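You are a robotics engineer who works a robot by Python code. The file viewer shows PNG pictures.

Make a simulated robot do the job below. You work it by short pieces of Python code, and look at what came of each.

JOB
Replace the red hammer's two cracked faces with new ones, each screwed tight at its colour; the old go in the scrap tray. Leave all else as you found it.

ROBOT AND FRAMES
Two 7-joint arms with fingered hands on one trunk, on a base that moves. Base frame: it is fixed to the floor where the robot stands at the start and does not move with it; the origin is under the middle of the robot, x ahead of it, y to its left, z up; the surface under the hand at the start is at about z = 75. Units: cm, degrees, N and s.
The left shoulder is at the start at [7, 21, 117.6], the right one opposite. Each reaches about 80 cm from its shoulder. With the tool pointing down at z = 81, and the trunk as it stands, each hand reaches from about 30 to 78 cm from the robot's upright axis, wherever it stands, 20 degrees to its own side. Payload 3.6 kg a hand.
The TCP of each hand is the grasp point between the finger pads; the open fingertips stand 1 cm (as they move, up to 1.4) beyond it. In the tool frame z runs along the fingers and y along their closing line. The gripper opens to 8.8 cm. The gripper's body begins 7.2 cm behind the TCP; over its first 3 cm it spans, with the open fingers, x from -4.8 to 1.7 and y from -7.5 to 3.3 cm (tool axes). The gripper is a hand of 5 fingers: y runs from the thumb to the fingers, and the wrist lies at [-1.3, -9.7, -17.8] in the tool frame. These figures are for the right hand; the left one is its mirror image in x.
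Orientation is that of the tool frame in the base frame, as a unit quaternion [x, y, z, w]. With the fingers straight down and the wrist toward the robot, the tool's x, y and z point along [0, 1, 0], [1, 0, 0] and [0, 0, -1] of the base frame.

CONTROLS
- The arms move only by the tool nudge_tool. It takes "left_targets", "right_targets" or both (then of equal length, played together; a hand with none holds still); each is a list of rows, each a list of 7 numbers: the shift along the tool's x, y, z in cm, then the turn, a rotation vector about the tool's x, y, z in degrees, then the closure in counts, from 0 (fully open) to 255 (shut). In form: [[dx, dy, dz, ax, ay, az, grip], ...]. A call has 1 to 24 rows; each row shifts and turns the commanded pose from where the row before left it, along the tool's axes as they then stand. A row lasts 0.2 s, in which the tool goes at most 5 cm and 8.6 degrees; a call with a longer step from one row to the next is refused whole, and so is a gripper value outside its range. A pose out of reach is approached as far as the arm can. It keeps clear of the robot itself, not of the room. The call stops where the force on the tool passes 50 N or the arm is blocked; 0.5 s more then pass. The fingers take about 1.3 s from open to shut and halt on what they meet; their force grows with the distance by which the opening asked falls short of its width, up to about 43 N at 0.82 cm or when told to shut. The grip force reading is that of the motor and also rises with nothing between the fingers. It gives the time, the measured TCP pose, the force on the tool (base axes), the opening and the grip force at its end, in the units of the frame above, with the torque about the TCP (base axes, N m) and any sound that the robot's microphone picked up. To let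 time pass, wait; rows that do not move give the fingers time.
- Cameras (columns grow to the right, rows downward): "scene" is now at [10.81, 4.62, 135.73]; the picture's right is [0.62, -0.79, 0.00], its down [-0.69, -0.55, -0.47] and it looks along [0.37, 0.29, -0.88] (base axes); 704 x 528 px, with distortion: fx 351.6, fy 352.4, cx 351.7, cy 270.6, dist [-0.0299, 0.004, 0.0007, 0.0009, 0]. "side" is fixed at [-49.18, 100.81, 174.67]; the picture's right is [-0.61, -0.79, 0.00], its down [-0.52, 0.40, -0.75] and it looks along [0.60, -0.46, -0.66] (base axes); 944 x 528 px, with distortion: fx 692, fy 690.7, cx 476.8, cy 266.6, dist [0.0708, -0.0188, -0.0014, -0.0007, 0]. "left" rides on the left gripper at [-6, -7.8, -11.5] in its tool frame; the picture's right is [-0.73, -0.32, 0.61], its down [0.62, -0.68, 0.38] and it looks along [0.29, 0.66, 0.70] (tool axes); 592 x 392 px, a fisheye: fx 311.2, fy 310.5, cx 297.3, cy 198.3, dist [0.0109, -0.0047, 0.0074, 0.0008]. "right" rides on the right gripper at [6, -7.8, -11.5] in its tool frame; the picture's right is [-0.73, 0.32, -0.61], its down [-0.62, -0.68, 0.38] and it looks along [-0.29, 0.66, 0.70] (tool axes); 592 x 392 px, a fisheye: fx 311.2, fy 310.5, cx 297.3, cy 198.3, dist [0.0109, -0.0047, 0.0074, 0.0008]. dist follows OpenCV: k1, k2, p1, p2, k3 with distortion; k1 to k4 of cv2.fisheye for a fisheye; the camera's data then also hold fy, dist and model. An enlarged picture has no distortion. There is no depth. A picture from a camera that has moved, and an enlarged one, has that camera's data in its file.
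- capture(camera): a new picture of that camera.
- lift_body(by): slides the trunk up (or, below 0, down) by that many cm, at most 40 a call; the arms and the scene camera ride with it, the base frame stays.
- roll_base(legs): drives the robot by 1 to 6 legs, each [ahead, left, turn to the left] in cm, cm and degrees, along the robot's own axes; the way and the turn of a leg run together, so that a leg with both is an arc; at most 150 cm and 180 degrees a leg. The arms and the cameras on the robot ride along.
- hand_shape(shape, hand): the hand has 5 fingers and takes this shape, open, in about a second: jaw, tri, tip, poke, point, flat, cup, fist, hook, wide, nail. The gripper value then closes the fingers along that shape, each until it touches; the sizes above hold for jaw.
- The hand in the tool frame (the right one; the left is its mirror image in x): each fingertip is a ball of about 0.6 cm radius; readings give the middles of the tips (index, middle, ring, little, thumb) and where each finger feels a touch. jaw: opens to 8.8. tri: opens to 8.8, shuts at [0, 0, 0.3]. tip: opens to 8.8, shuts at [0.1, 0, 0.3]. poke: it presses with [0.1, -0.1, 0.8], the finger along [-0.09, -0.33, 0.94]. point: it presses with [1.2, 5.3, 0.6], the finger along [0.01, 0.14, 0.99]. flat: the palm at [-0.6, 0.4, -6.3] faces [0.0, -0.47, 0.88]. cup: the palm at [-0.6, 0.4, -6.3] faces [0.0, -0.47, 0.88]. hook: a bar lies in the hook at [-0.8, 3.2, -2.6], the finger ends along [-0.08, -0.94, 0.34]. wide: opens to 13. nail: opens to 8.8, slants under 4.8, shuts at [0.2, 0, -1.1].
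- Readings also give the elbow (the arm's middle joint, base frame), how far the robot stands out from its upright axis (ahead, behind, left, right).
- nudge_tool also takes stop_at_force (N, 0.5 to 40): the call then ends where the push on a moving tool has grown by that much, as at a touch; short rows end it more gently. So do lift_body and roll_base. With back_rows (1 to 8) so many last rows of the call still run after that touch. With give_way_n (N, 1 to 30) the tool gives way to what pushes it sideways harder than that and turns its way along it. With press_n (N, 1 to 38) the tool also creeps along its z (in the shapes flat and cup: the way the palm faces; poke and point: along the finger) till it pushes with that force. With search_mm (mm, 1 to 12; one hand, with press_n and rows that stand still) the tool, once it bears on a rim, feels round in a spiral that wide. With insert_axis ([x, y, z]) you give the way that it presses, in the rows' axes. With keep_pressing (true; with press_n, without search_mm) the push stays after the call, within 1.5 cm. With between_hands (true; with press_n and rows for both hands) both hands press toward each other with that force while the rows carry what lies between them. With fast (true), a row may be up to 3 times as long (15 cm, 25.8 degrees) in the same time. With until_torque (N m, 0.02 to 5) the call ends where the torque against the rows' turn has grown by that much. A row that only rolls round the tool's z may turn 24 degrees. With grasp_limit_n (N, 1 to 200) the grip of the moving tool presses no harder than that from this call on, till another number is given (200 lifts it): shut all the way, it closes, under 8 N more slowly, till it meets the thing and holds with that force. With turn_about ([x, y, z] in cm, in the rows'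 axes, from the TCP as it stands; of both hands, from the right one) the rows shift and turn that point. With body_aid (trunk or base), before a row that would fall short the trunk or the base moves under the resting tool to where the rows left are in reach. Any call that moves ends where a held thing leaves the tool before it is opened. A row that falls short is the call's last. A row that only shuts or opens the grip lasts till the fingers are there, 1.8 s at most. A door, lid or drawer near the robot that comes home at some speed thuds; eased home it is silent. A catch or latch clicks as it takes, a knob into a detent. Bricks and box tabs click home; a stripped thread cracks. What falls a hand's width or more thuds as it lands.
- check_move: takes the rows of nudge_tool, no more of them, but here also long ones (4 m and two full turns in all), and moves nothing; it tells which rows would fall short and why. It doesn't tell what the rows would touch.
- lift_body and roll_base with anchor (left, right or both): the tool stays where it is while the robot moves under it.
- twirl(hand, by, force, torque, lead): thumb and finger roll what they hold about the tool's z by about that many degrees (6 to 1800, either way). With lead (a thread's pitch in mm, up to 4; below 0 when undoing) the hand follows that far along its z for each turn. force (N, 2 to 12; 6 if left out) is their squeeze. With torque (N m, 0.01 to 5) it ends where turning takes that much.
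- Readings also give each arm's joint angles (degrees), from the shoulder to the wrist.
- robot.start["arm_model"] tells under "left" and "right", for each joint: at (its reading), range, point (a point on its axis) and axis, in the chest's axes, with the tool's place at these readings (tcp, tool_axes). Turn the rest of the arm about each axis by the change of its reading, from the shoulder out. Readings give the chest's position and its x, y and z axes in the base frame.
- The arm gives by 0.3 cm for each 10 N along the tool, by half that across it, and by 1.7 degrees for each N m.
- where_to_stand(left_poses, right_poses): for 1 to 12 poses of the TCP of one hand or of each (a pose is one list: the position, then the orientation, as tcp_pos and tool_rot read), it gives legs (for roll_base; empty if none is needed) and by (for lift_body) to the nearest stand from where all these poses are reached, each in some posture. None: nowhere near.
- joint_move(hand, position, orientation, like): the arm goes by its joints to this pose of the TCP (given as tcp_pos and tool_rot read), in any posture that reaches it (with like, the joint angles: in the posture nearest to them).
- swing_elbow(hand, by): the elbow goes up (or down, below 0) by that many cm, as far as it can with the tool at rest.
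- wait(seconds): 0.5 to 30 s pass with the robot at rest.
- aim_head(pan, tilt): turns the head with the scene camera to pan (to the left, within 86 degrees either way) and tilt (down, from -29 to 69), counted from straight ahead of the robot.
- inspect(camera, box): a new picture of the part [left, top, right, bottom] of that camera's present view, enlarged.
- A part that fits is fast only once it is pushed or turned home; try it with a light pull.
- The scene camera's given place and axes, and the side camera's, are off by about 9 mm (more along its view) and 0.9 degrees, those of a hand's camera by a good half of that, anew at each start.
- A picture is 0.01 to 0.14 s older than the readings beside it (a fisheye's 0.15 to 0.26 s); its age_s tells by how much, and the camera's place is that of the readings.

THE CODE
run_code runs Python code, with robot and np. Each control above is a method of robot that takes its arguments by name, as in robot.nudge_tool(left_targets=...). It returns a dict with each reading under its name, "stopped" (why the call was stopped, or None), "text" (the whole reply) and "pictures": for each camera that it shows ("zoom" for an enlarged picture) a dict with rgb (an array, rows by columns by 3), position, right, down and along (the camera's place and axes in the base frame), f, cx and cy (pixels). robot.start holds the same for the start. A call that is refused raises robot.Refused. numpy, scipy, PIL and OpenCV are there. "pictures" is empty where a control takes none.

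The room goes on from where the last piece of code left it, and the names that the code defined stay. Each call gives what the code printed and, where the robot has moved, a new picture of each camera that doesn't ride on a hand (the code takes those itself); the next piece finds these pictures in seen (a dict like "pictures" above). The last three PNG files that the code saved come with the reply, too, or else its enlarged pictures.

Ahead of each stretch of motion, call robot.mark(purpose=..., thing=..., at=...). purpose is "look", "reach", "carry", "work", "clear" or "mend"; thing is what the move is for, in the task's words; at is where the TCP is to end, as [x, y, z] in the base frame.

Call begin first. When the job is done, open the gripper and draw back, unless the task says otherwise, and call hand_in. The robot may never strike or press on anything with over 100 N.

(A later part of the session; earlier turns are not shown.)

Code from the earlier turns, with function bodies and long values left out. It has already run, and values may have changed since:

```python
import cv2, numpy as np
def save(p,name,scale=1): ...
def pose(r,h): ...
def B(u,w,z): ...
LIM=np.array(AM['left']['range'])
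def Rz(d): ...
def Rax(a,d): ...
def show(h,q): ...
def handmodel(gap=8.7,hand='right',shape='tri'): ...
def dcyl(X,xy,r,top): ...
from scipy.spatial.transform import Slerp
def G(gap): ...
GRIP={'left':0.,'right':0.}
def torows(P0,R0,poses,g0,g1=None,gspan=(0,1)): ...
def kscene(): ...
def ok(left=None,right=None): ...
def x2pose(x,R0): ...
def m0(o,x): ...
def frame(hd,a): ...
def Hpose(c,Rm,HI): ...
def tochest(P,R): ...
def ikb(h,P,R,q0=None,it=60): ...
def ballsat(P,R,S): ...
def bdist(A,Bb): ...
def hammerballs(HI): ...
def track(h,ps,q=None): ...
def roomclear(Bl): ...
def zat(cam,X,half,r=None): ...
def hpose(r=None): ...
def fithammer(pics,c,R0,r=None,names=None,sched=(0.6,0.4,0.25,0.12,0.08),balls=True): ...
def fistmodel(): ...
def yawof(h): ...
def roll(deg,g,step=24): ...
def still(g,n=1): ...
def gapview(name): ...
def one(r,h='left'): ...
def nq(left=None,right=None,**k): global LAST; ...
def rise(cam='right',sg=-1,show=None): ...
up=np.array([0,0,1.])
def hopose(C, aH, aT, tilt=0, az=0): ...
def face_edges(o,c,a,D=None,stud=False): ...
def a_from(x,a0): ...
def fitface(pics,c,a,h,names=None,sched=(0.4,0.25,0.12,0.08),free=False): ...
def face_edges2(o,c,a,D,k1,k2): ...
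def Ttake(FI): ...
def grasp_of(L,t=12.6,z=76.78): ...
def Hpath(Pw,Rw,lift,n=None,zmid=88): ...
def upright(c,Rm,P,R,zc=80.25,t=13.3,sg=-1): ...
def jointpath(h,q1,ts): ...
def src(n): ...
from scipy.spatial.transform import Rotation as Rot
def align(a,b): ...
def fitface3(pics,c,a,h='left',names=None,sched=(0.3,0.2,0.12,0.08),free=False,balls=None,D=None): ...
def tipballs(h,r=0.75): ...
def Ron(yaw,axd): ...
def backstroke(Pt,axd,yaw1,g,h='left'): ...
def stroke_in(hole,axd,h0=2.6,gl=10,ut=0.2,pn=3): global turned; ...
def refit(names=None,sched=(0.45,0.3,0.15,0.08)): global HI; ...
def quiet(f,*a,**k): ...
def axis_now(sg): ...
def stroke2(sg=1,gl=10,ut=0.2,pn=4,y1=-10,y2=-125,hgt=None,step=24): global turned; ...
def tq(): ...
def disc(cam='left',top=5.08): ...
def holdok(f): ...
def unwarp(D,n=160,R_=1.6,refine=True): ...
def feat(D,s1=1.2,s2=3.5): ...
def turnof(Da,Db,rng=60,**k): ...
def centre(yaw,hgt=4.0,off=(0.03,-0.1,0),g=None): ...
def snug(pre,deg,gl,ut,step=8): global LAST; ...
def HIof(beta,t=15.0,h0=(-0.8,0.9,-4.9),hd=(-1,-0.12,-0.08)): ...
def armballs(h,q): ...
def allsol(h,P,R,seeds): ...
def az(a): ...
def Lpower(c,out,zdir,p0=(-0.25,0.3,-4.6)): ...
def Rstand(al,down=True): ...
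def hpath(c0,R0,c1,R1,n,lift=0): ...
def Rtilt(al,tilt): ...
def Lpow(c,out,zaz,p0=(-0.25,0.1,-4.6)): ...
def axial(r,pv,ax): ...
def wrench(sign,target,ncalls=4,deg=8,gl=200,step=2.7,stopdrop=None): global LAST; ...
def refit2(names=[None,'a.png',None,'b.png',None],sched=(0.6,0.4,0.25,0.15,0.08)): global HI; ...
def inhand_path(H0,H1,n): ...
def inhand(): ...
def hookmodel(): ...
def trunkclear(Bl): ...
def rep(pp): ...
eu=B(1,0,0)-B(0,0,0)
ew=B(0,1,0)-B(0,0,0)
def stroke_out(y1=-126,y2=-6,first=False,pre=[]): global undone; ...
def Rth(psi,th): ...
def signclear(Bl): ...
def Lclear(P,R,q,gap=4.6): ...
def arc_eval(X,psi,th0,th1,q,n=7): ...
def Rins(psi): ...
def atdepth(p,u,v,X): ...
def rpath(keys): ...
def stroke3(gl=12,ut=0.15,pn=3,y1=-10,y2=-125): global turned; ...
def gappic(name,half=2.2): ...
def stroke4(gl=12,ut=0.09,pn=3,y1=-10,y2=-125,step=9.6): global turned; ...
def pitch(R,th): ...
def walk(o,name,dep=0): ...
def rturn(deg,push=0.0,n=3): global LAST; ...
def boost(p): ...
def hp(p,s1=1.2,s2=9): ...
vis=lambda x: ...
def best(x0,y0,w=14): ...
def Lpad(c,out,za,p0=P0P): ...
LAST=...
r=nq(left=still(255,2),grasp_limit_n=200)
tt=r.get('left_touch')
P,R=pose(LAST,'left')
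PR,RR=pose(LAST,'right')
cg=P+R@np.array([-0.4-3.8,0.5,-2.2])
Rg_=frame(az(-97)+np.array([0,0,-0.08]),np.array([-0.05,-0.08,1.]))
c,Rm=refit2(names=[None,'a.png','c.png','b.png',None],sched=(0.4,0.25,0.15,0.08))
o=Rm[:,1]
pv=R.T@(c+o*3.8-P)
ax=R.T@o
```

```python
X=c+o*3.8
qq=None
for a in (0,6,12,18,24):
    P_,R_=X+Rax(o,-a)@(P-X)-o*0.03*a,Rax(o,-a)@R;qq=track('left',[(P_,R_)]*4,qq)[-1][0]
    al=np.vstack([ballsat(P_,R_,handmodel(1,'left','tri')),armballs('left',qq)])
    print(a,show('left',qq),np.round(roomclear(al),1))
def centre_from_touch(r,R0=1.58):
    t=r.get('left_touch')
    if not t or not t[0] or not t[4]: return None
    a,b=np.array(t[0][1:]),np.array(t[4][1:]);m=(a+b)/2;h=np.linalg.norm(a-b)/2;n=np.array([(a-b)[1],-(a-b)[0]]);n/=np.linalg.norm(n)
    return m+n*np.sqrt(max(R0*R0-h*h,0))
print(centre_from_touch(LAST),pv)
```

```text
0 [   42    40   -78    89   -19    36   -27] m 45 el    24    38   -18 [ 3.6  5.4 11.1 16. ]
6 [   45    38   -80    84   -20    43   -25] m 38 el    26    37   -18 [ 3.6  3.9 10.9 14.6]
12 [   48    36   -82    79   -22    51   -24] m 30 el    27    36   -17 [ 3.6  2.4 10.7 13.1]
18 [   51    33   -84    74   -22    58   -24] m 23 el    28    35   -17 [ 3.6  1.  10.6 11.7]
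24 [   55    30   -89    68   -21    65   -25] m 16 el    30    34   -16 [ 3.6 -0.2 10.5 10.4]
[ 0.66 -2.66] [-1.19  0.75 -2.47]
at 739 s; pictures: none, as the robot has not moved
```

```python
def wstep(deg,sink=0.2,n=3):
    global LAST
    ct=centre_from_touch(LAST);p=np.array([-0.5,*ct])
    rows=[[*(-ax*sink/n),*(-deg/n*ax),255]]*n
    if not ok(left=rows): return None
    r=robot.nudge_tool(left_targets=rows,turn_about=list(map(float,p)));LAST=r
    ct=centre_from_touch(r);R1=pose(r,'left')[1]
    t=axial(r,np.array([-0.5,*ct]),ax) if ct is not None else None
    print('t',r['time'],r['stopped'],'axial',t,'centre',ct,'Ftool',R1.T@np.array(r['left_force']),'T',r['left_ft_torque'],r.get('left_touch'),r['left_fingertips'][0],r['left_fingertips'][4],'gap',r['left_finger_gap'],'rgap',r['right_finger_gap'],'zaz %.1f'%np.degrees(np.arctan2(R1[1,2],R1[0,2])),[l for l in r['text'].split('\n') if 'sound' in l or 'hear' in l])
    return t
for k in range(2):
    t=wstep(6)
    if t is None or t>0.48 or np.linalg.norm(LAST['left_force'])>24 or LAST['stopped']: break
c,Rm=refit2(names=[None,'a.png',None,'b.png',None],sched=(0.8,0.6,0.4,0.25,0.15,0.08))
```

```text
t 740.3 None axial 0.13503629065467954 centre [ 0.63 -2.85] Ftool [ 6.11  2.01 15.94] T [-0.11, 0.14, 0.29] [[-0.95, 2.11, -2.29], None, None, None, [-0.11, -0.83, -2.25]] [-0.65, 0.8, 0.06] [-0.07, 0.41, -0.58] gap 0.66 rgap 0.15 zaz -46.7 []
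t 741.3 None axial 0.15696970656274842 centre [ 0.7  -3.02] Ftool [11.85  1.97 17.29] T [-0.02, 0.27, 0.35] [[-0.9, 2.1, -2.3], [0.26, 1.95, -2.7], None, None, [-0.03, -0.76, -2.41]] [-0.63, 0.8, 0.11] [0.03, 0.45, -0.47] gap 0.67 rgap 0.15 zaz -52.5 []
fit n [68, 68, 21, 38, 35] median 0.017
head [14.82 56.34 80.41] axis [-0.13 -0.05  0.99] handle [-0.1  -0.99 -0.06]
in hand [12.83  7.54 -3.08] axis [-0.32  0.73 -0.6 ] handle [-0.84 -0.51 -0.17]
face in left [-1.04  0.61 -2.78] [ 0.99  0.05 -0.14] handle az -96.0
at 741 s; pictures: scene, side, a.png, b.png
```

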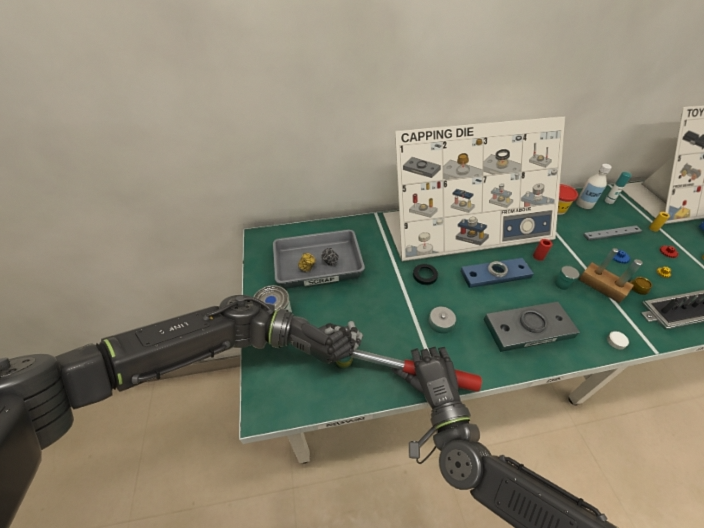

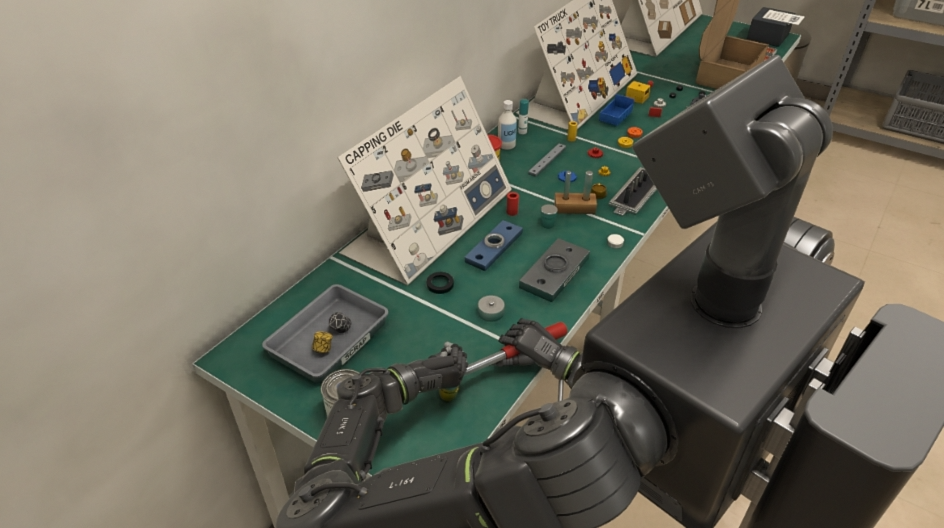

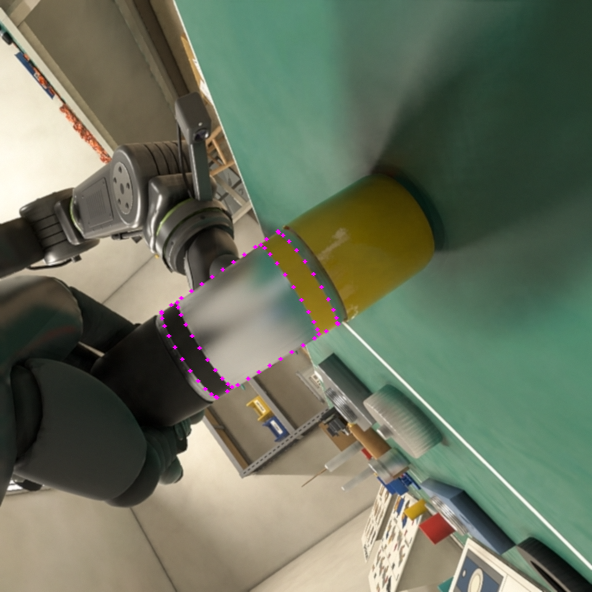

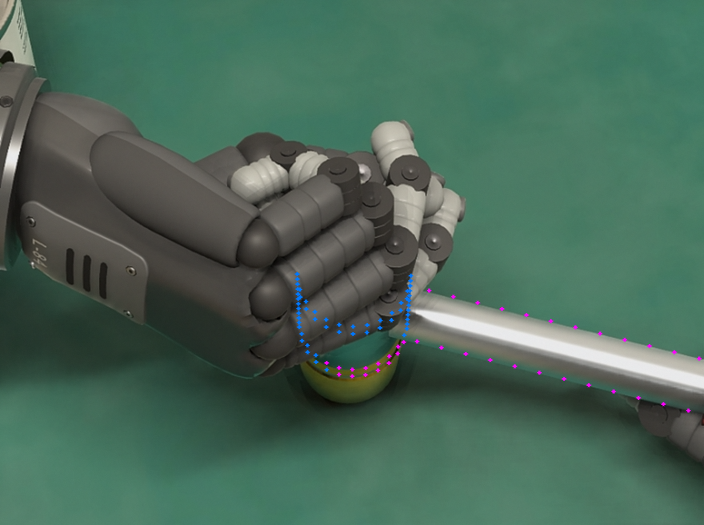

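```python
robot.mark(purpose='mend',thing='new black face',at=[18.6,53.6,85.4])
P,R=pose(LAST,'left');d=R.T@np.array([1.8,-0.8,0.6])
rows=[[*(d*0.35),0,0,0,255],[*(d*0.35),0,0,0,255],[*(d*0.3),0,0,0,255]]
if ok(left=rows):
    r=nq(left=rows)
    LAST=robot.hand_shape(shape='jaw',hand='left');GRIP['left']=0;one(LAST)
    PR,RR=pose(LAST,'right');cg=np.array([16.3,55.8,80.9]);HI=(RR.T@(cg-PR),RR.T@frame(az(-100)+np.array([0,0,-0.09]),np.array([0,-0.09,1.])))
    c,Rm=refit2(names=[None,'a.png',None,'b.png',None],sched=(0.8,0.6,0.4,0.25,0.15,0.08))
    print(LAST['right_finger_gap'],LAST['right_touch'],LAST['left_fingertips'])
```

```text
t 742.4 None [17.95, 53.79, 85.23] F [0.2, -7.8, 0.7] T [-0.15, 0.24, 0.11] gap 0.67 touch [[-0.94, 2.05, -2.33], [0.24, 1.87, -2.82], None, None, [-0.22, -0.77, -2.41]] yaw -152 elz 100.94 | rightF [0.7, 7.8, -5.8] []
t 743.3 None [17.99, 54.08, 85.14] F [-0.4, -0.3, -0.6] T [-0.02, -0.04, 0.04] gap 8.18 touch None yaw -152 elz 101.01 | rightF [0.1, 0.6, -4.5] []
fit n [72, 72, 43, 28, 31] median 0.016
head [16.23 55.69 80.94] axis [-0.04 -0.08  1.  ] handle [-0.17 -0.98 -0.09]
in hand [12.55  7.98 -2.45] axis [-0.35  0.76 -0.55] handle [-0.83 -0.52 -0.21]
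face in left [-0.55  0.8  -2.15] [ 1.   -0.01 -0.05] handle az -99.6
0.14 [[0.63, -0.06, -4.51], [-0.79, -1.03, -4.81], [-2.14, -1.21, -5.0], [-3.3, -0.96, -5.3], [4.03, 1.15, -4.98]] [[-0.48, 4.78, 0.32], [0.91, 4.37, 0.51], [2.4, 4.35, 0.19], [3.62, 3.79, -1.09], [0.1, -4.52, 0.28]]
at 743 s; pictures: scene, side, a.png, b.png
```

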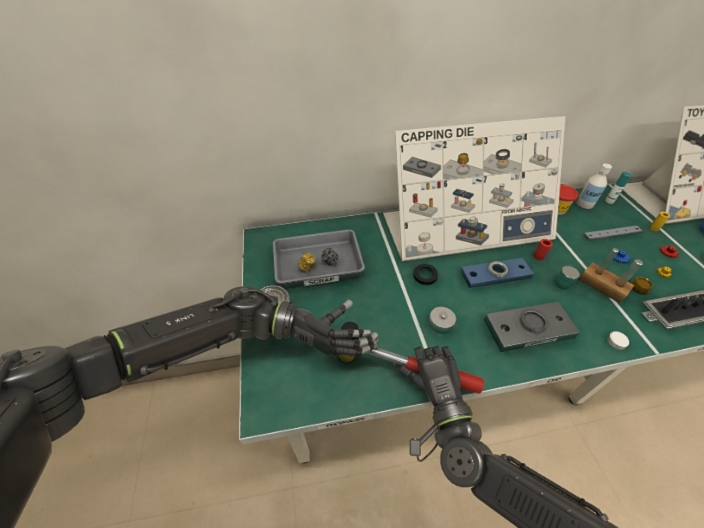

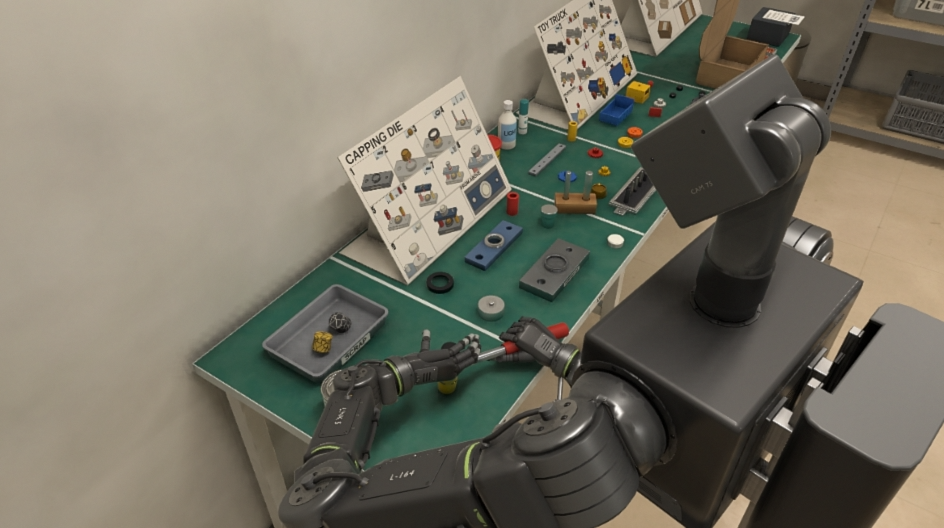

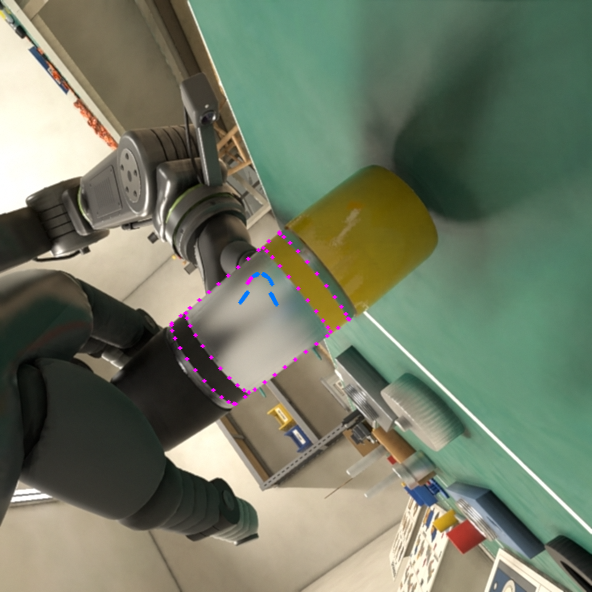

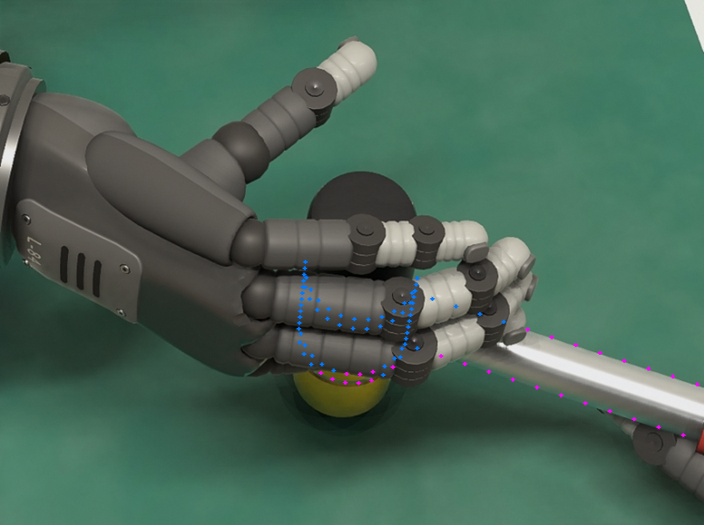

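```python
HK=hookmodel();KNOB=B(42.8,16.8,75);print(KNOB,eu,ew)
def extra(al): return (dcyl(al[:,:3],KNOB[:2],3.2,79.5)-al[:,3]).min()
c0,Rm0=hpose();P0,R0=pose(LAST,'left');PR0,RR0=pose(LAST,'right')
c1=np.array([15.5,55.0,86.5]);dA=35.0;ZAZ=-30
OUT_T=np.array([0.993,-0.09,-0.08]);OUT_T/=np.linalg.norm(OUT_T)
Rm1=Rz(dA)@Rm0
P1,R1=Lpow(c1,Rm1[:,1],ZAZ,(0.0,0.0,-3.4))
n=10;u=np.linspace(0,1,n+1)[1:];u=u*u*(3-2*u);uz=np.clip(u*1.5,0,1);uz=np.sin(uz*np.pi/2)
f0=R0.T@(c0+Rm0[:,1]*3.8-P0);f1=np.array([0,0,-3.4]);sl=Slerp([0,1],Rot.from_matrix([R0,R1]))
psR=[];psL=[]
for a,b in zip(u,uz):
    cc_=c0+(c1-c0)*np.array([a,a,b]);Rm_=Rz(dA*a)@Rm0;psR.append(Hpose(cc_,Rm_,HI))
    R_=sl(a).as_matrix();psL.append((cc_+Rm_[:,1]*3.8-R_@(f0+(f1-f0)*a),R_))
trR,trL=track('right',psR),track('left',psL)
for (Pr,Rr),(qr,er),(Pl,Rl),(ql,el) in zip(psR,trR,psL,trL):
    ar=np.vstack([ballsat(Pr,Rr,HK),armballs('right',qr)]);hb=ballsat(Pr,Rr,hammerballs(HI));al=np.vstack([ballsat(Pl,Rl,handmodel(8.7,'left','jaw')),armballs('left',ql)])
    print('R',show('right',qr),np.round(roomclear(np.vstack([ar,hb])),1),'knob %.1f'%extra(np.vstack([ar,hb])),'| L',show('left',ql),np.round(roomclear(al),1),'L-R %.1f shaft %.1f'%(bdist(al,ar),bdist(al,hb[6:])))
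qq=trL[-1][0]
for za in (-30,-40,-50,-60,-68):
    P,R=Lpow(c1,Rm1[:,1],za,(0,-0.2,-5.0));qq=track('left',[(P,R)]*4,qq)[-1][0]
    al=np.vstack([ballsat(P,R,handmodel(0.5,'left','jaw')),armballs('left',qq)])
    print(za,show('left',qq),np.round(roomclear(al),1),'L-R %.1f shaft %.1f'%(bdist(al,ar),bdist(al,hb[6:])))
```

```text
[27.45 37.51 75.  ] [ 0.32 -0.95  0.  ] [0.95 0.32 0.  ]
R [   -1    35   -48    96    79    42   -68] m 39 el     8   -37   -26 [ 0.3 12.5  8.9 16.9] knob 5.3 | L [   51    34   -83    78   -22    51   -22] m 30 el    28    36   -17 [ 4.6  1.3  9.3 12.1] L-R 5.1 shaft 2.3
R [   -0    37   -48    98    79    40   -67] m 41 el     9   -38   -26 [ 1.3 12.5  8.9 17. ] knob 4.8 | L [   51    35   -83    82   -22    47   -20] m 34 el    28    36   -16 [ 5.6  1.8 10.  12.8] L-R 5.0 shaft 2.3
R [    2    40   -49    99    79    36   -64] m 45 el    10   -39   -25 [ 2.7 12.6  9.1 17.1] knob 4.4 | L [   52    37   -83    87   -23    42   -18] m 39 el    28    37   -16 [ 7.   2.8 11.1 13.9] L-R 4.9 shaft 2.2
R [    6    43   -50   100    77    33   -58] m 44 el    11   -41   -24 [ 4.1 12.8  9.4 17.4] knob 4.6 | L [   52    39   -83    92   -23    35   -16] m 46 el    27    38   -15 [ 8.4  4.2 12.3 15.2] L-R 4.7 shaft 2.1
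R [   11    46   -53    99    72    30   -49] m 45 el    13   -42   -22 [ 5.  12.9  9.8 17.7] knob 5.0 | L [   53    41   -83    96   -24    29   -14] m 48 el    27    39   -15 [ 9.5  5.6 13.2 16.5] L-R 4.5 shaft 2.0
R [   17    48   -58    96    65    29   -38] m 48 el    15   -42   -21 [ 3.6 13.1  9.9 17.9] knob 5.1 | L [   53    41   -84    99   -25    23   -12] m 45 el    27    39   -15 [10.   6.7 13.6 17.6] L-R 4.3 shaft 1.9
R [   24    48   -65    92    58    30   -27] m 51 el    17   -42   -20 [ 3.2 13.2  9.2 18.1] knob 4.3 | L [   53    42   -84   101   -26    18   -12] m 43 el    27    39   -15 [10.   7.4 13.6 17.7] L-R 4.2 shaft 1.8
R [   30    48   -70    88    52    32   -18] m 49 el    19   -42   -19 [ 3.2 13.3  8.6 17.5] knob 3.8 | L [   53    42   -85   103   -26    14   -11] m 41 el    27    39   -15 [10.1  8.  13.6 17.7] L-R 4.1 shaft 1.8
R [   33    48   -74    86    49    34   -13] m 47 el    20   -42   -19 [ 3.2 13.4  8.2 16.9] knob 3.6 | L [   53    42   -86   104   -27    11   -11] m 40 el    27    39   -15 [10.1  8.4 13.6 17.8] L-R 4.0 shaft 1.7
R [   34    48   -75    85    47    34   -11] m 47 el    20   -42   -18 [ 3.2 13.4  8.1 16.7] knob 3.5 | L [   53    42   -86   104   -27     9   -10] m 40 el    27    39   -15 [10.1  8.6 13.6 17.8] L-R 4.0 shaft 1.7
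-30 [   53    39   -86   101   -27    10   -10] m 43 el    28    38   -15 [ 9.8  7.8 11.9 18.6] L-R 4.5 shaft 1.2
-40 [   55    37   -86    95   -28    24    -9] m 49 el    28    37   -15 [ 9.8  6.1 12.2 16.7] L-R 4.1 shaft 1.3
-50 [   57    34   -85    88   -28    38    -9] m 43 el    30    36   -14 [ 9.8  4.8 12.5 14.9] L-R 3.9 shaft 1.3
-60 [   59    31   -86    81   -28    52   -10] m 29 el    31    34   -14 [ 9.7  4.1 12.8 13.3] L-R 4.0 shaft 1.4
-68 [   62    27   -89    74   -25    62   -13] m 19 el    32    32   -13 [ 9.6  3.9 13.2 12.2] L-R 4.2 shaft 1.6
at 743 s; pictures: none, as the robot has not moved
```

```python
robot.mark(purpose='mend',thing='red hammer',at=[float(v) for v in psR[-1][0]])
rr=torows(PR0,RR0,psR,255);lr=torows(P0,R0,psL,0)
if ok(left=lr,right=rr):
    r=nq(left=lr,right=rr)
    print(r['right_tcp_pos'],psR[-1][0],r['left_tcp_pos'],psL[-1][0],r['right_joint angles'],r['left_joint angles'])
    c,Rm=refit2(names=[None,'a.png',None,'b.png',None])
```

```text
t 746.2 None [18.39, 52.94, 89.78] F [-0.7, 0.0, 0.4] T [-0.02, -0.02, 0.02] gap 8.79 touch None yaw -129 elz 103.42 | rightF [-0.2, 0.0, -5.2] []
[25.68, 44.66, 82.31] [25.56 44.57 82.36] [18.39, 52.94, 89.78] [18.49 53.02 89.82] [34.6, 47.4, -75.0, 84.2, 46.7, 35.1, -10.3] [53.3, 41.8, -86.8, 104.8, -23.1, 9.1, -14.2]
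fit n [68, 68, 44, 8, 8] median 0.012
head [15.81 54.99 86.66] axis [ 0.03 -0.12  0.99] handle [ 0.42 -0.9  -0.12]
in hand [12.28  8.13 -2.43] axis [-0.37  0.75 -0.55] handle [-0.81 -0.55 -0.2 ]
face in left [ 0.22 -0.22 -3.  ] [ 1.   -0.08 -0.05] handle az -64.8
at 746 s; pictures: scene, side, a.png, b.png
```

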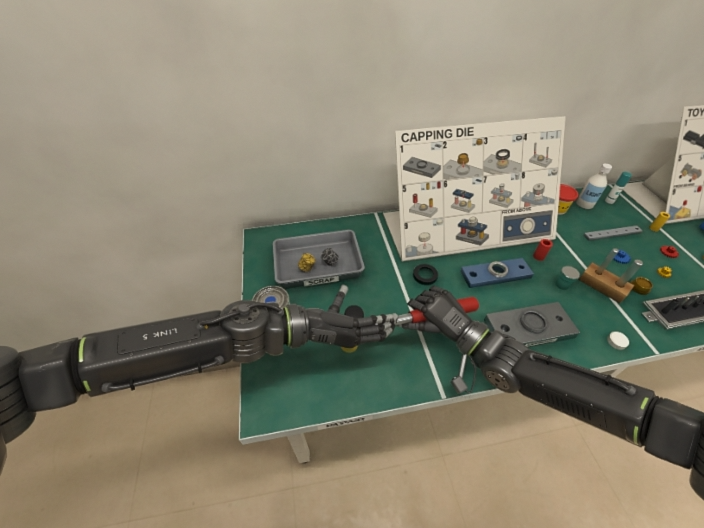

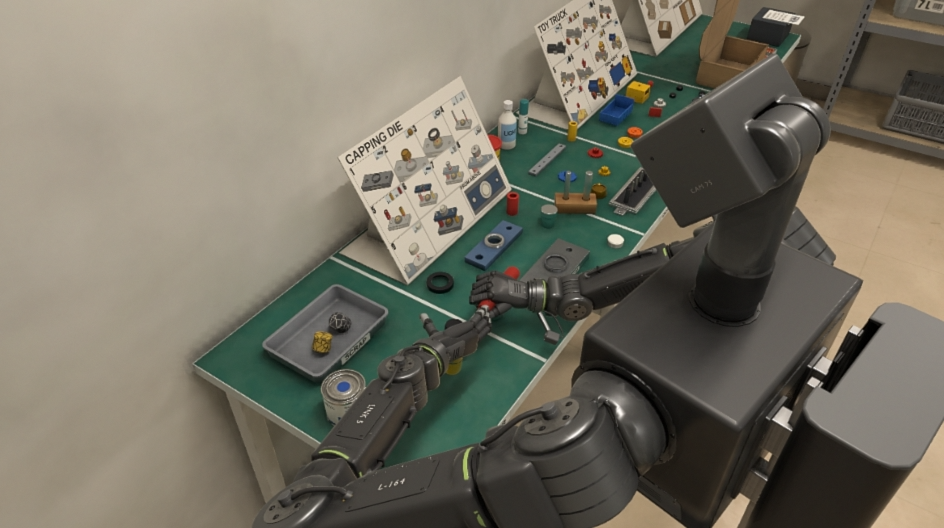

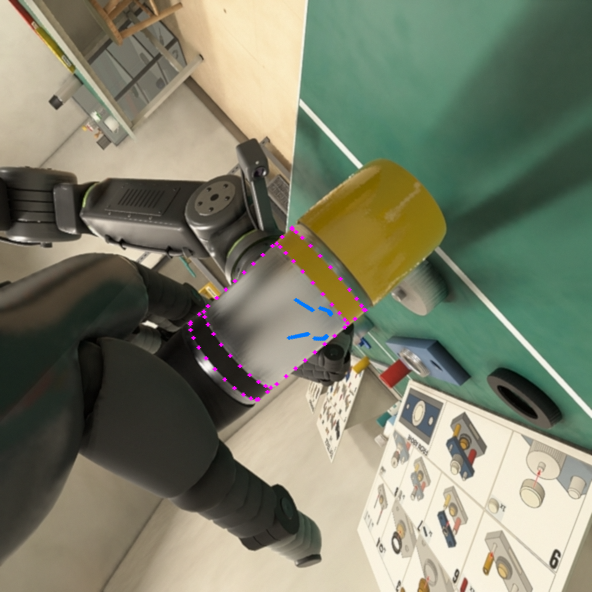

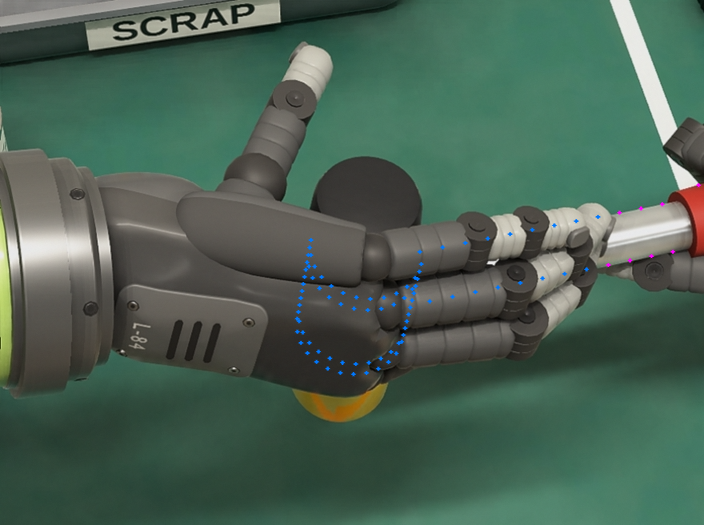

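```python
robot.mark(purpose='reach',thing='new black face',at=[20.6,51.7,89.9])
rows=[[0.2,0,0.6,0,0,0,G(7.5)],[0.2,0,0.6,0,0,0,G(6.3)],[0.05,0,0.5,0,0,0,G(5.5)]]+[[0,0.05,0.25,0,0,0,G(5.5)]]*5
if ok(left=rows):
    r=nq(left=rows,stop_at_force=6)
    print(pose(r,'left')[1].T@np.array(r['left_force']))
    c,Rm=refit2(names=[None,'a.png',None,'b.png',None])
    save(boost(zat('left',c+Rm[:,1]*2.6,2.6)),'c.png')
```

```text
t 748.5 stopped in row 8 (left hand): the force on the tool changed by as much as was asked; the commanded pose now lies on the row's line, as far along as the tool got [20.23, 51.7, 90.08] F [-0.3, 0.8, 0.9] T [0.02, 0.0, 0.01] gap 5.66 touch [None, None, None, None, [-0.67, -1.78, -5.97]] yaw -129 elz 103.18 | rightF [0.9, -1.7, -5.6] []
[ 0.71 -0.67 -0.77]
fit n [71, 70, 41, 30, 23] median 0.014
head [15.72 54.91 86.69] axis [ 0.03 -0.11  0.99] handle [ 0.43 -0.9  -0.11]
in hand [12.45  8.21 -2.43] axis [-0.37  0.75 -0.55] handle [-0.82 -0.54 -0.2 ]
face in left [-0.34 -0.19 -5.21] [ 1.   -0.08 -0.05] handle az -64.4
at 748 s; pictures: scene, side, a.png, b.png, c.png
```

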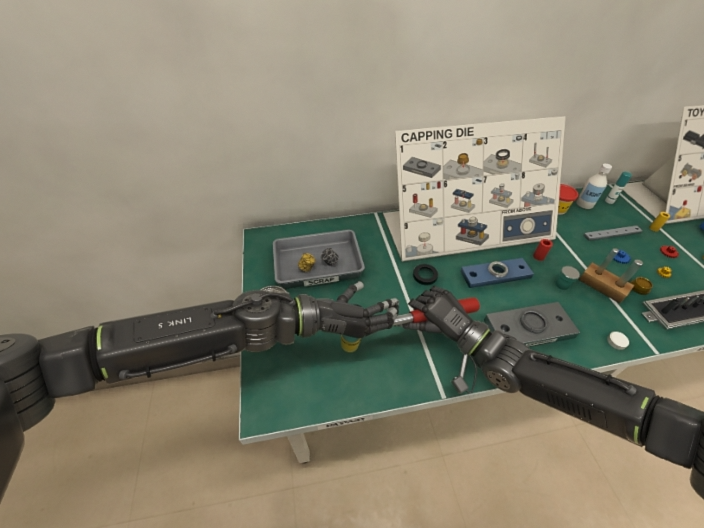

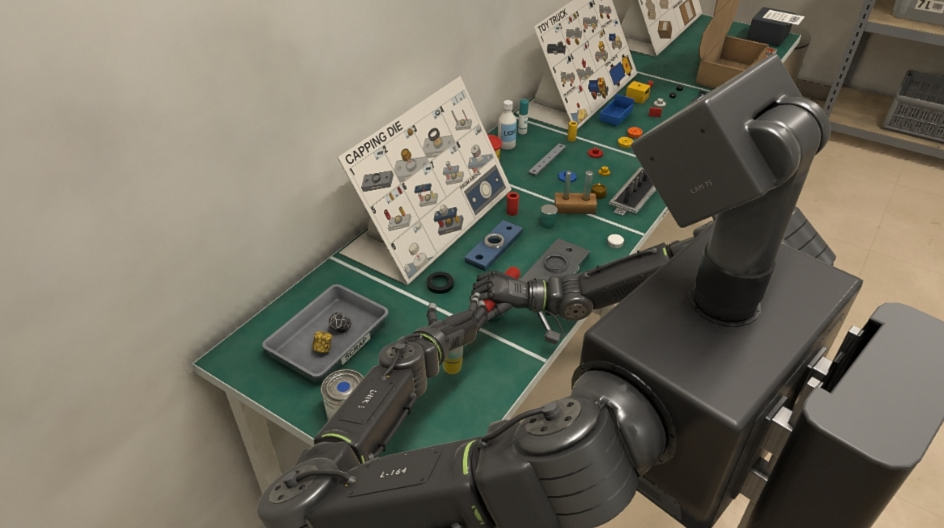

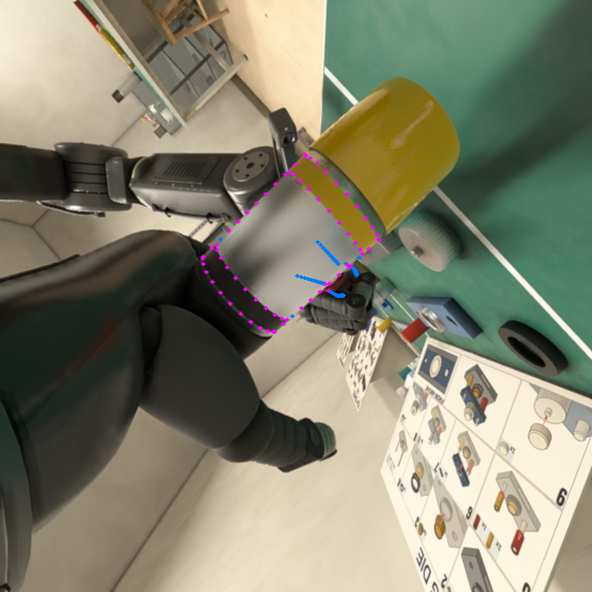

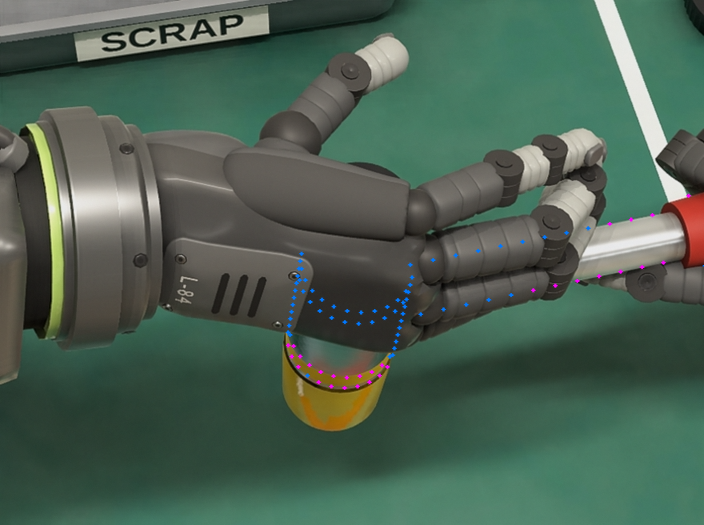

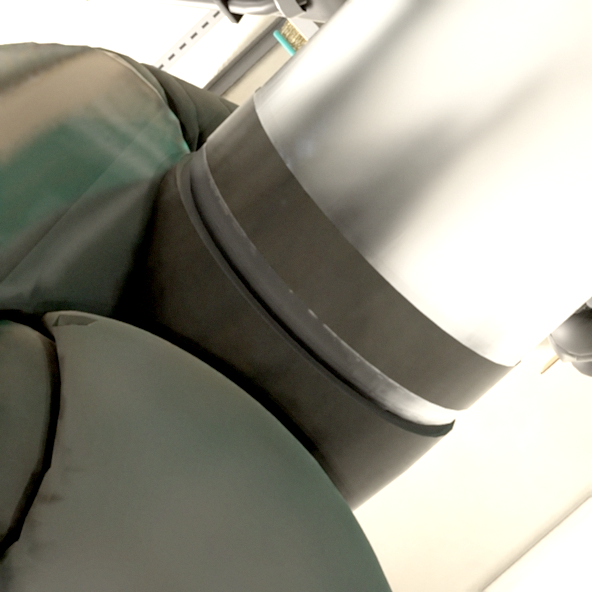

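```python
r=nq(left=[[0,0,0.15,0,0,0,G(5.5)]]+still(255),grasp_limit_n=200)
print(r['left_fingertips'],r['left_finger_force'],pose(r,'left')[1].T@np.array(r['left_force']))
c,Rm=refit2(names=[None,'a.png',None,'b.png',None])
save(boost(zat('left',c+Rm[:,1]*2.6,2.6)),'c.png')
```

```text
t 751.5 None [20.45, 51.66, 90.09] F [-2.3, 1.7, 2.3] T [0.0, 0.1, -0.11] gap 0.0 touch [[-0.87, 1.39, -4.85], None, None, None, [-0.74, -1.75, -6.06]] yaw -129 elz 103.53 | rightF [3.1, -3.3, -6.0] []
[[-0.39, -0.44, 0.05], [0.81, -0.84, -0.11], [2.26, -0.18, -0.09], [3.64, 0.04, -1.02], [0.05, -0.88, -0.07]] 42.8 [ 1.82 -0.63 -3.12]
fit n [73, 75, 36, 37, 28] median 0.02
head [15.84 54.86 86.68] axis [ 0.03 -0.11  0.99] handle [ 0.42 -0.9  -0.11]
in hand [12.42  8.29 -2.52] axis [-0.37  0.76 -0.54] handle [-0.81 -0.54 -0.2 ]
face in left [-0.37 -0.13 -5.29] [ 1.   -0.08 -0.05] handle az -64.8
at 752 s; pictures: scene, side, a.png, b.png, c.png
```

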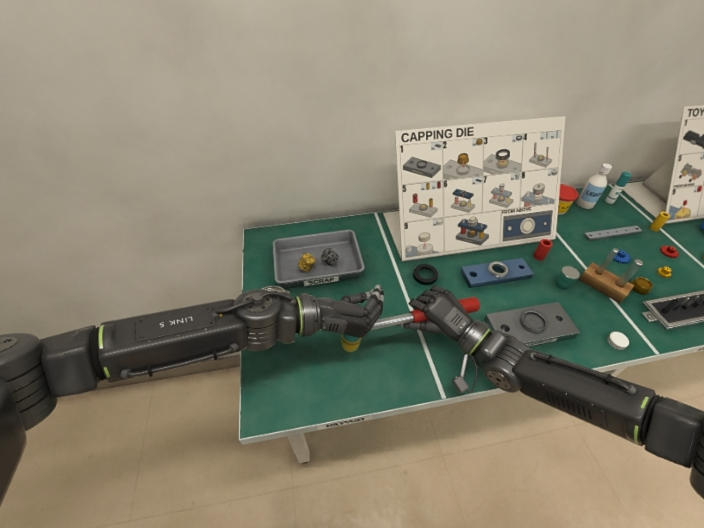

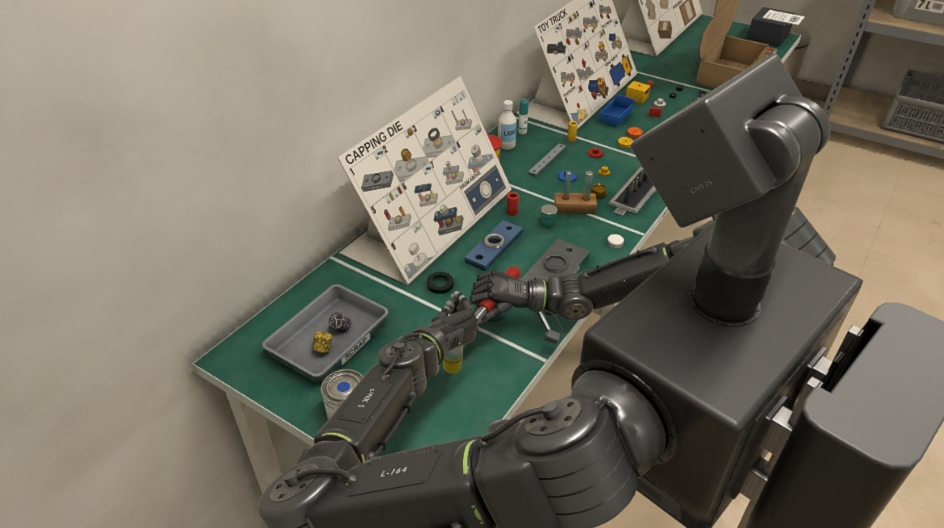

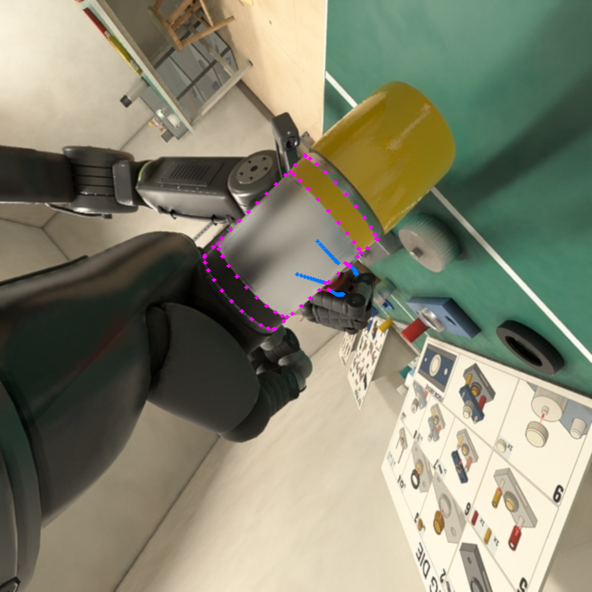

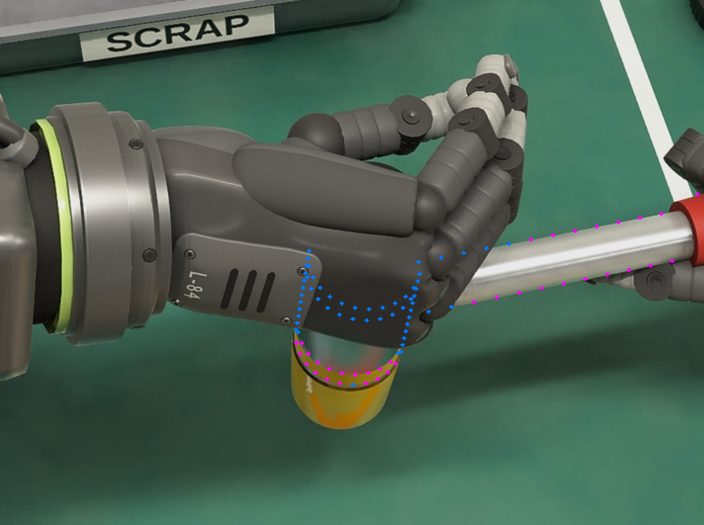

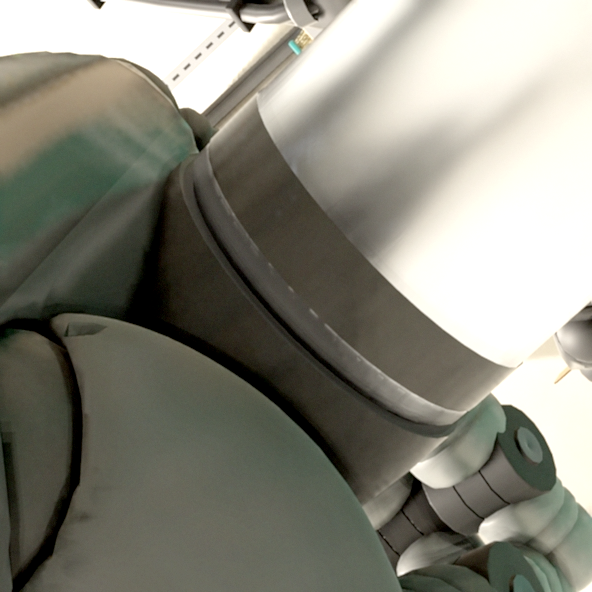

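```python
robot.mark(purpose='work',thing='new black face',at=[18.6,49.6,89.8])
ax=pose(LAST,'left')[1].T@Rm[:,1]
def ctr(r):
    t=r.get('left_touch')
    if not t or not t[0] or not t[4]: return np.array([-0.4,-0.18,-5.4])
    return np.array([-0.4,(t[0][1]+t[4][1])/2,(t[0][2]+t[4][2])/2])
def pstep(deg,pn=11,n=3,pre=0):
    global LAST
    p=ctr(LAST);rows=still(255,pre)+[[0,0,0,*(-deg/n*ax),255]]*n
    if not ok(left=rows): return None
    r=robot.nudge_tool(left_targets=rows,turn_about=list(map(float,p)),press_n=pn);LAST=r
    p=ctr(r);R1=pose(r,'left')[1];t=axial(r,p,ax)
    print('t',r['time'],r['stopped'],'axial %.2f'%t,'centre',p,'Ftool',R1.T@np.array(r['left_force']),'T',r['left_ft_torque'],r.get('left_touch'),r['left_fingertips'][0],r['left_fingertips'][4],'gap',r['left_finger_gap'],'P',r['left_tcp_pos'],'zaz %.1f'%np.degrees(np.arctan2(R1[1,2],R1[0,2])),[l for l in r['text'].split('\n') if 'sound' in l or 'hear' in l])
    return t
pk=0
for k in range(4):
    t=pstep(8,pre=2 if k==0 else 0)
    if t is None or t>0.5 or np.linalg.norm(LAST['left_force'])>20 or LAST['stopped'] or t<pk-0.1: break
    pk=max(pk,t)
c,Rm=refit2(names=[None,'a.png',None,'b.png',None],sched=(0.8,0.6,0.4,0.25,0.15,0.08))
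save(boost(zat('left',c+Rm[:,1]*2.6,2.6)),'c.png')
```

```text
t 753.1 None axial 0.48 centre [-0.4  -0.28 -5.4 ] Ftool [ 2.55 -3.75 -6.6 ] T [0.04, 0.1, 0.32] [[-0.94, 1.27, -4.72], None, None, None, [-0.69, -1.82, -6.09]] [-0.48, -0.47, -0.02] [0.14, -0.81, -0.06] gap 0.0 P [20.53, 50.97, 90.01] zaz -36.6 []
t 754.2 None axial 0.57 centre [-0.4  -0.27 -5.33] Ftool [  2.43  -4.51 -10.34] T [0.08, 0.12, 0.38] [[-0.77, 1.31, -4.74], None, None, None, [-0.69, -1.84, -5.92]] [-0.37, -0.61, -0.02] [0.14, -0.81, -0.06] gap 0.0 P [19.95, 50.43, 89.87] zaz -44.8 []
fit n [85, 86, 43, 38, 39] median 0.022
head [16.37 54.81 86.67] axis [ 0.03 -0.11  0.99] handle [ 0.39 -0.91 -0.12]
in hand [12.27  8.42 -2.24] axis [-0.37  0.75 -0.54] handle [-0.8  -0.56 -0.22]
face in left [-0.31 -0.32 -5.26] [ 1.   -0.08 -0.05] handle az -66.8
at 754 s; pictures: scene, side, a.png, b.png, c.png
```

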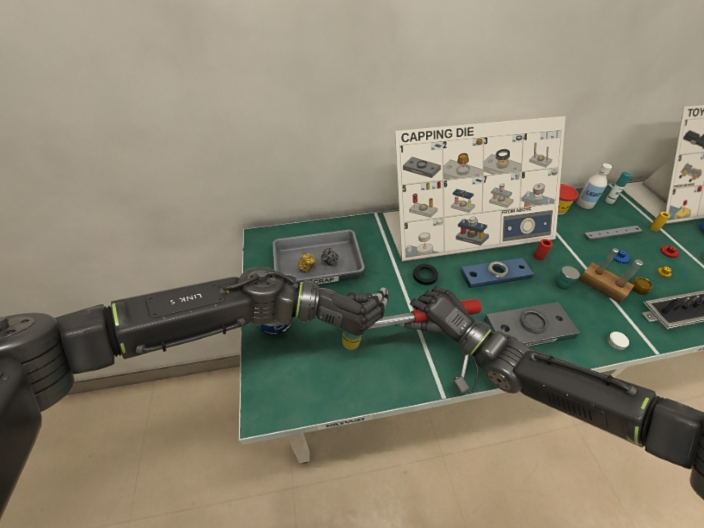

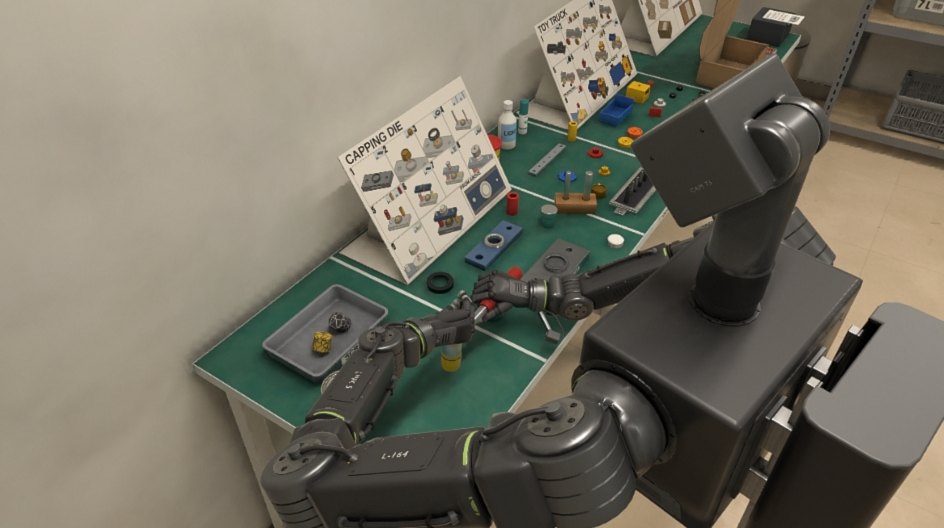

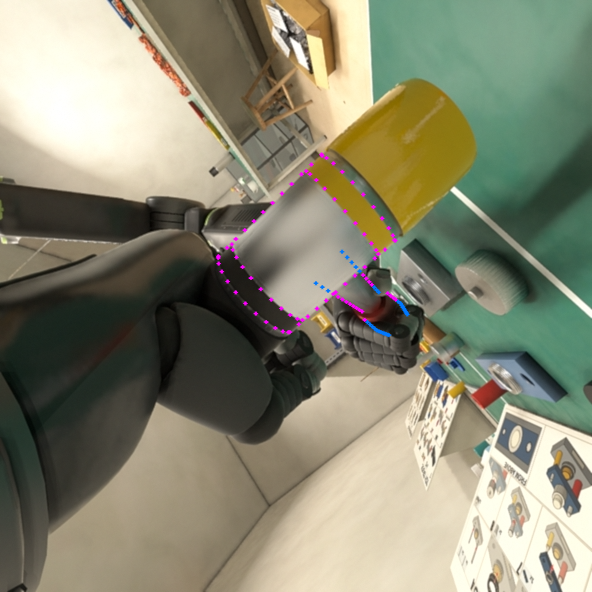

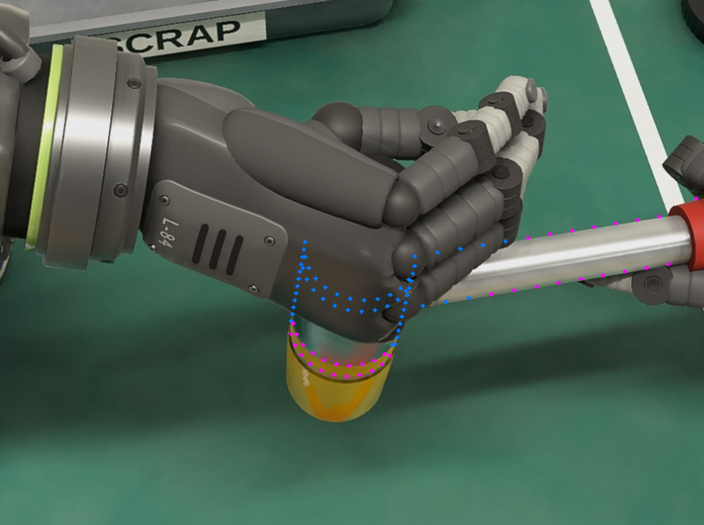

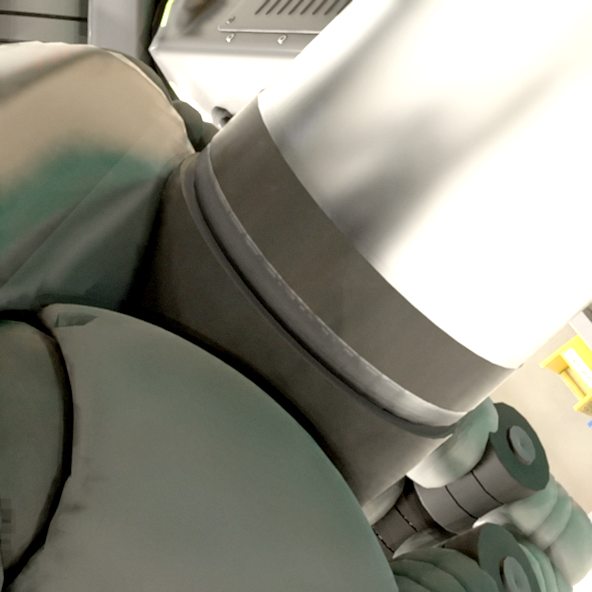

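```python
PR,RR=pose(LAST,'right');o=Rm[:,1]
print('right axial',(np.array(LAST['right_ft_torque'])+np.cross((PR-c)/100,np.array(LAST['right_force'])))@o)
print(LAST['text'].split('\n')[-3:]);print(LIM)
HI0=(np.array([12.42,8.25,-2.45]),frame(np.array([-0.815,-0.54,-0.2]),np.array([-0.37,0.755,-0.545])))
def Rlay(al,slope,roll=0):
    hd=az(al)*np.cos(np.radians(slope))+up*np.sin(np.radians(slope));a=az(al+90)
    return frame(hd,Rax(hd,roll)@a)
q0=np.array(LAST['right_joint angles'])
rng=np.random.default_rng(0)
for al in (-85,-95):
  for sl_ in (12,20):
    cH=np.array([12.0,69.8,76.8]);Pt,Rt=Hpose(cH,Rlay(al,sl_),HI0)
    print(al,sl_,'TCP',Pt,'z',Rt[:,2],'y',Rt[:,1],'x',Rt[:,0],'hand low',np.round(roomclear(ballsat(Pt,Rt,HK)),1))
    sols=[]
    for k in range(25):
        qs=q0 if k==0 else LIM[:,0]+(LIM[:,1]-LIM[:,0])*rng.uniform(0.15,0.85,7)
        q,e=ikb('right',Pt,Rt,qs,it=80)
        if e<0.1 and all(np.abs(q-s).max()>25 for s in sols): sols.append(q)
    for q in sols: print('   ',show('right',q))
```

```text
right axial -0.41472286248593393
['chest position: [-29.88, 49.04, 117.99]', 'chest axes: [[0.9892, 0.1466, -0.0034], [-0.1466, 0.9892, 0.0006], [0.0034, -0.0001, 1.0]]', 'head pan, tilt: [-0.1, 47.9]']
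[[ -66.  170.]
 [ -23.  147.]
 [-147.  147.]
 [   2.  144.]
 [-164.  164.]
 [ -81.   81.]
 [-172.  172.]]
-85 12 TCP [10.29 54.86 75.36] z [-0.54 -0.02 -0.84] y [ 0.71  0.52 -0.47] x [-0.44  0.86  0.27] hand low [-0.5 12.3  8.2 17.9]
    [   64    25   -99    92    68   -55    54] m 26 el    33   -32   -13
    [   66    25  -102    92  -111    53  -125] m 28 el    33   -32   -12
-85 20 TCP [10.3  54.8  77.42] z [-0.53 -0.14 -0.83] y [ 0.72  0.45 -0.53] x [-0.45  0.88  0.14] hand low [ 1.8 12.1  8.8 18.1]
    [   75    20  -109    93    73   -58    61] m 23 el    35   -29    -9
-95 12 TCP [ 7.72 55.38 75.36] z [-0.54  0.07 -0.84] y [ 0.79  0.38 -0.47] x [-0.29  0.92  0.27] hand low [-0.5 13.2 11.1 21. ]
    [   63    26  -101   100    58   -56    73] m 25 el    32   -32   -14
    [   67    26  -106   100  -120    53  -104] m 28 el    33   -32   -12
-95 20 TCP [ 7.72 55.32 77.42] z [-0.55 -0.04 -0.83] y [ 0.79  0.31 -0.53] x [-0.29  0.95  0.14] hand low [ 1.8 13.  11.5 20.9]
    [   75    20  -111    99    68   -59    79] m 22 el    35   -29    -9
    [   77    20  -113    99  -111    57  -101] m 24 el    36   -29    -8
at 754 s; pictures: none, as the robot has not moved
```

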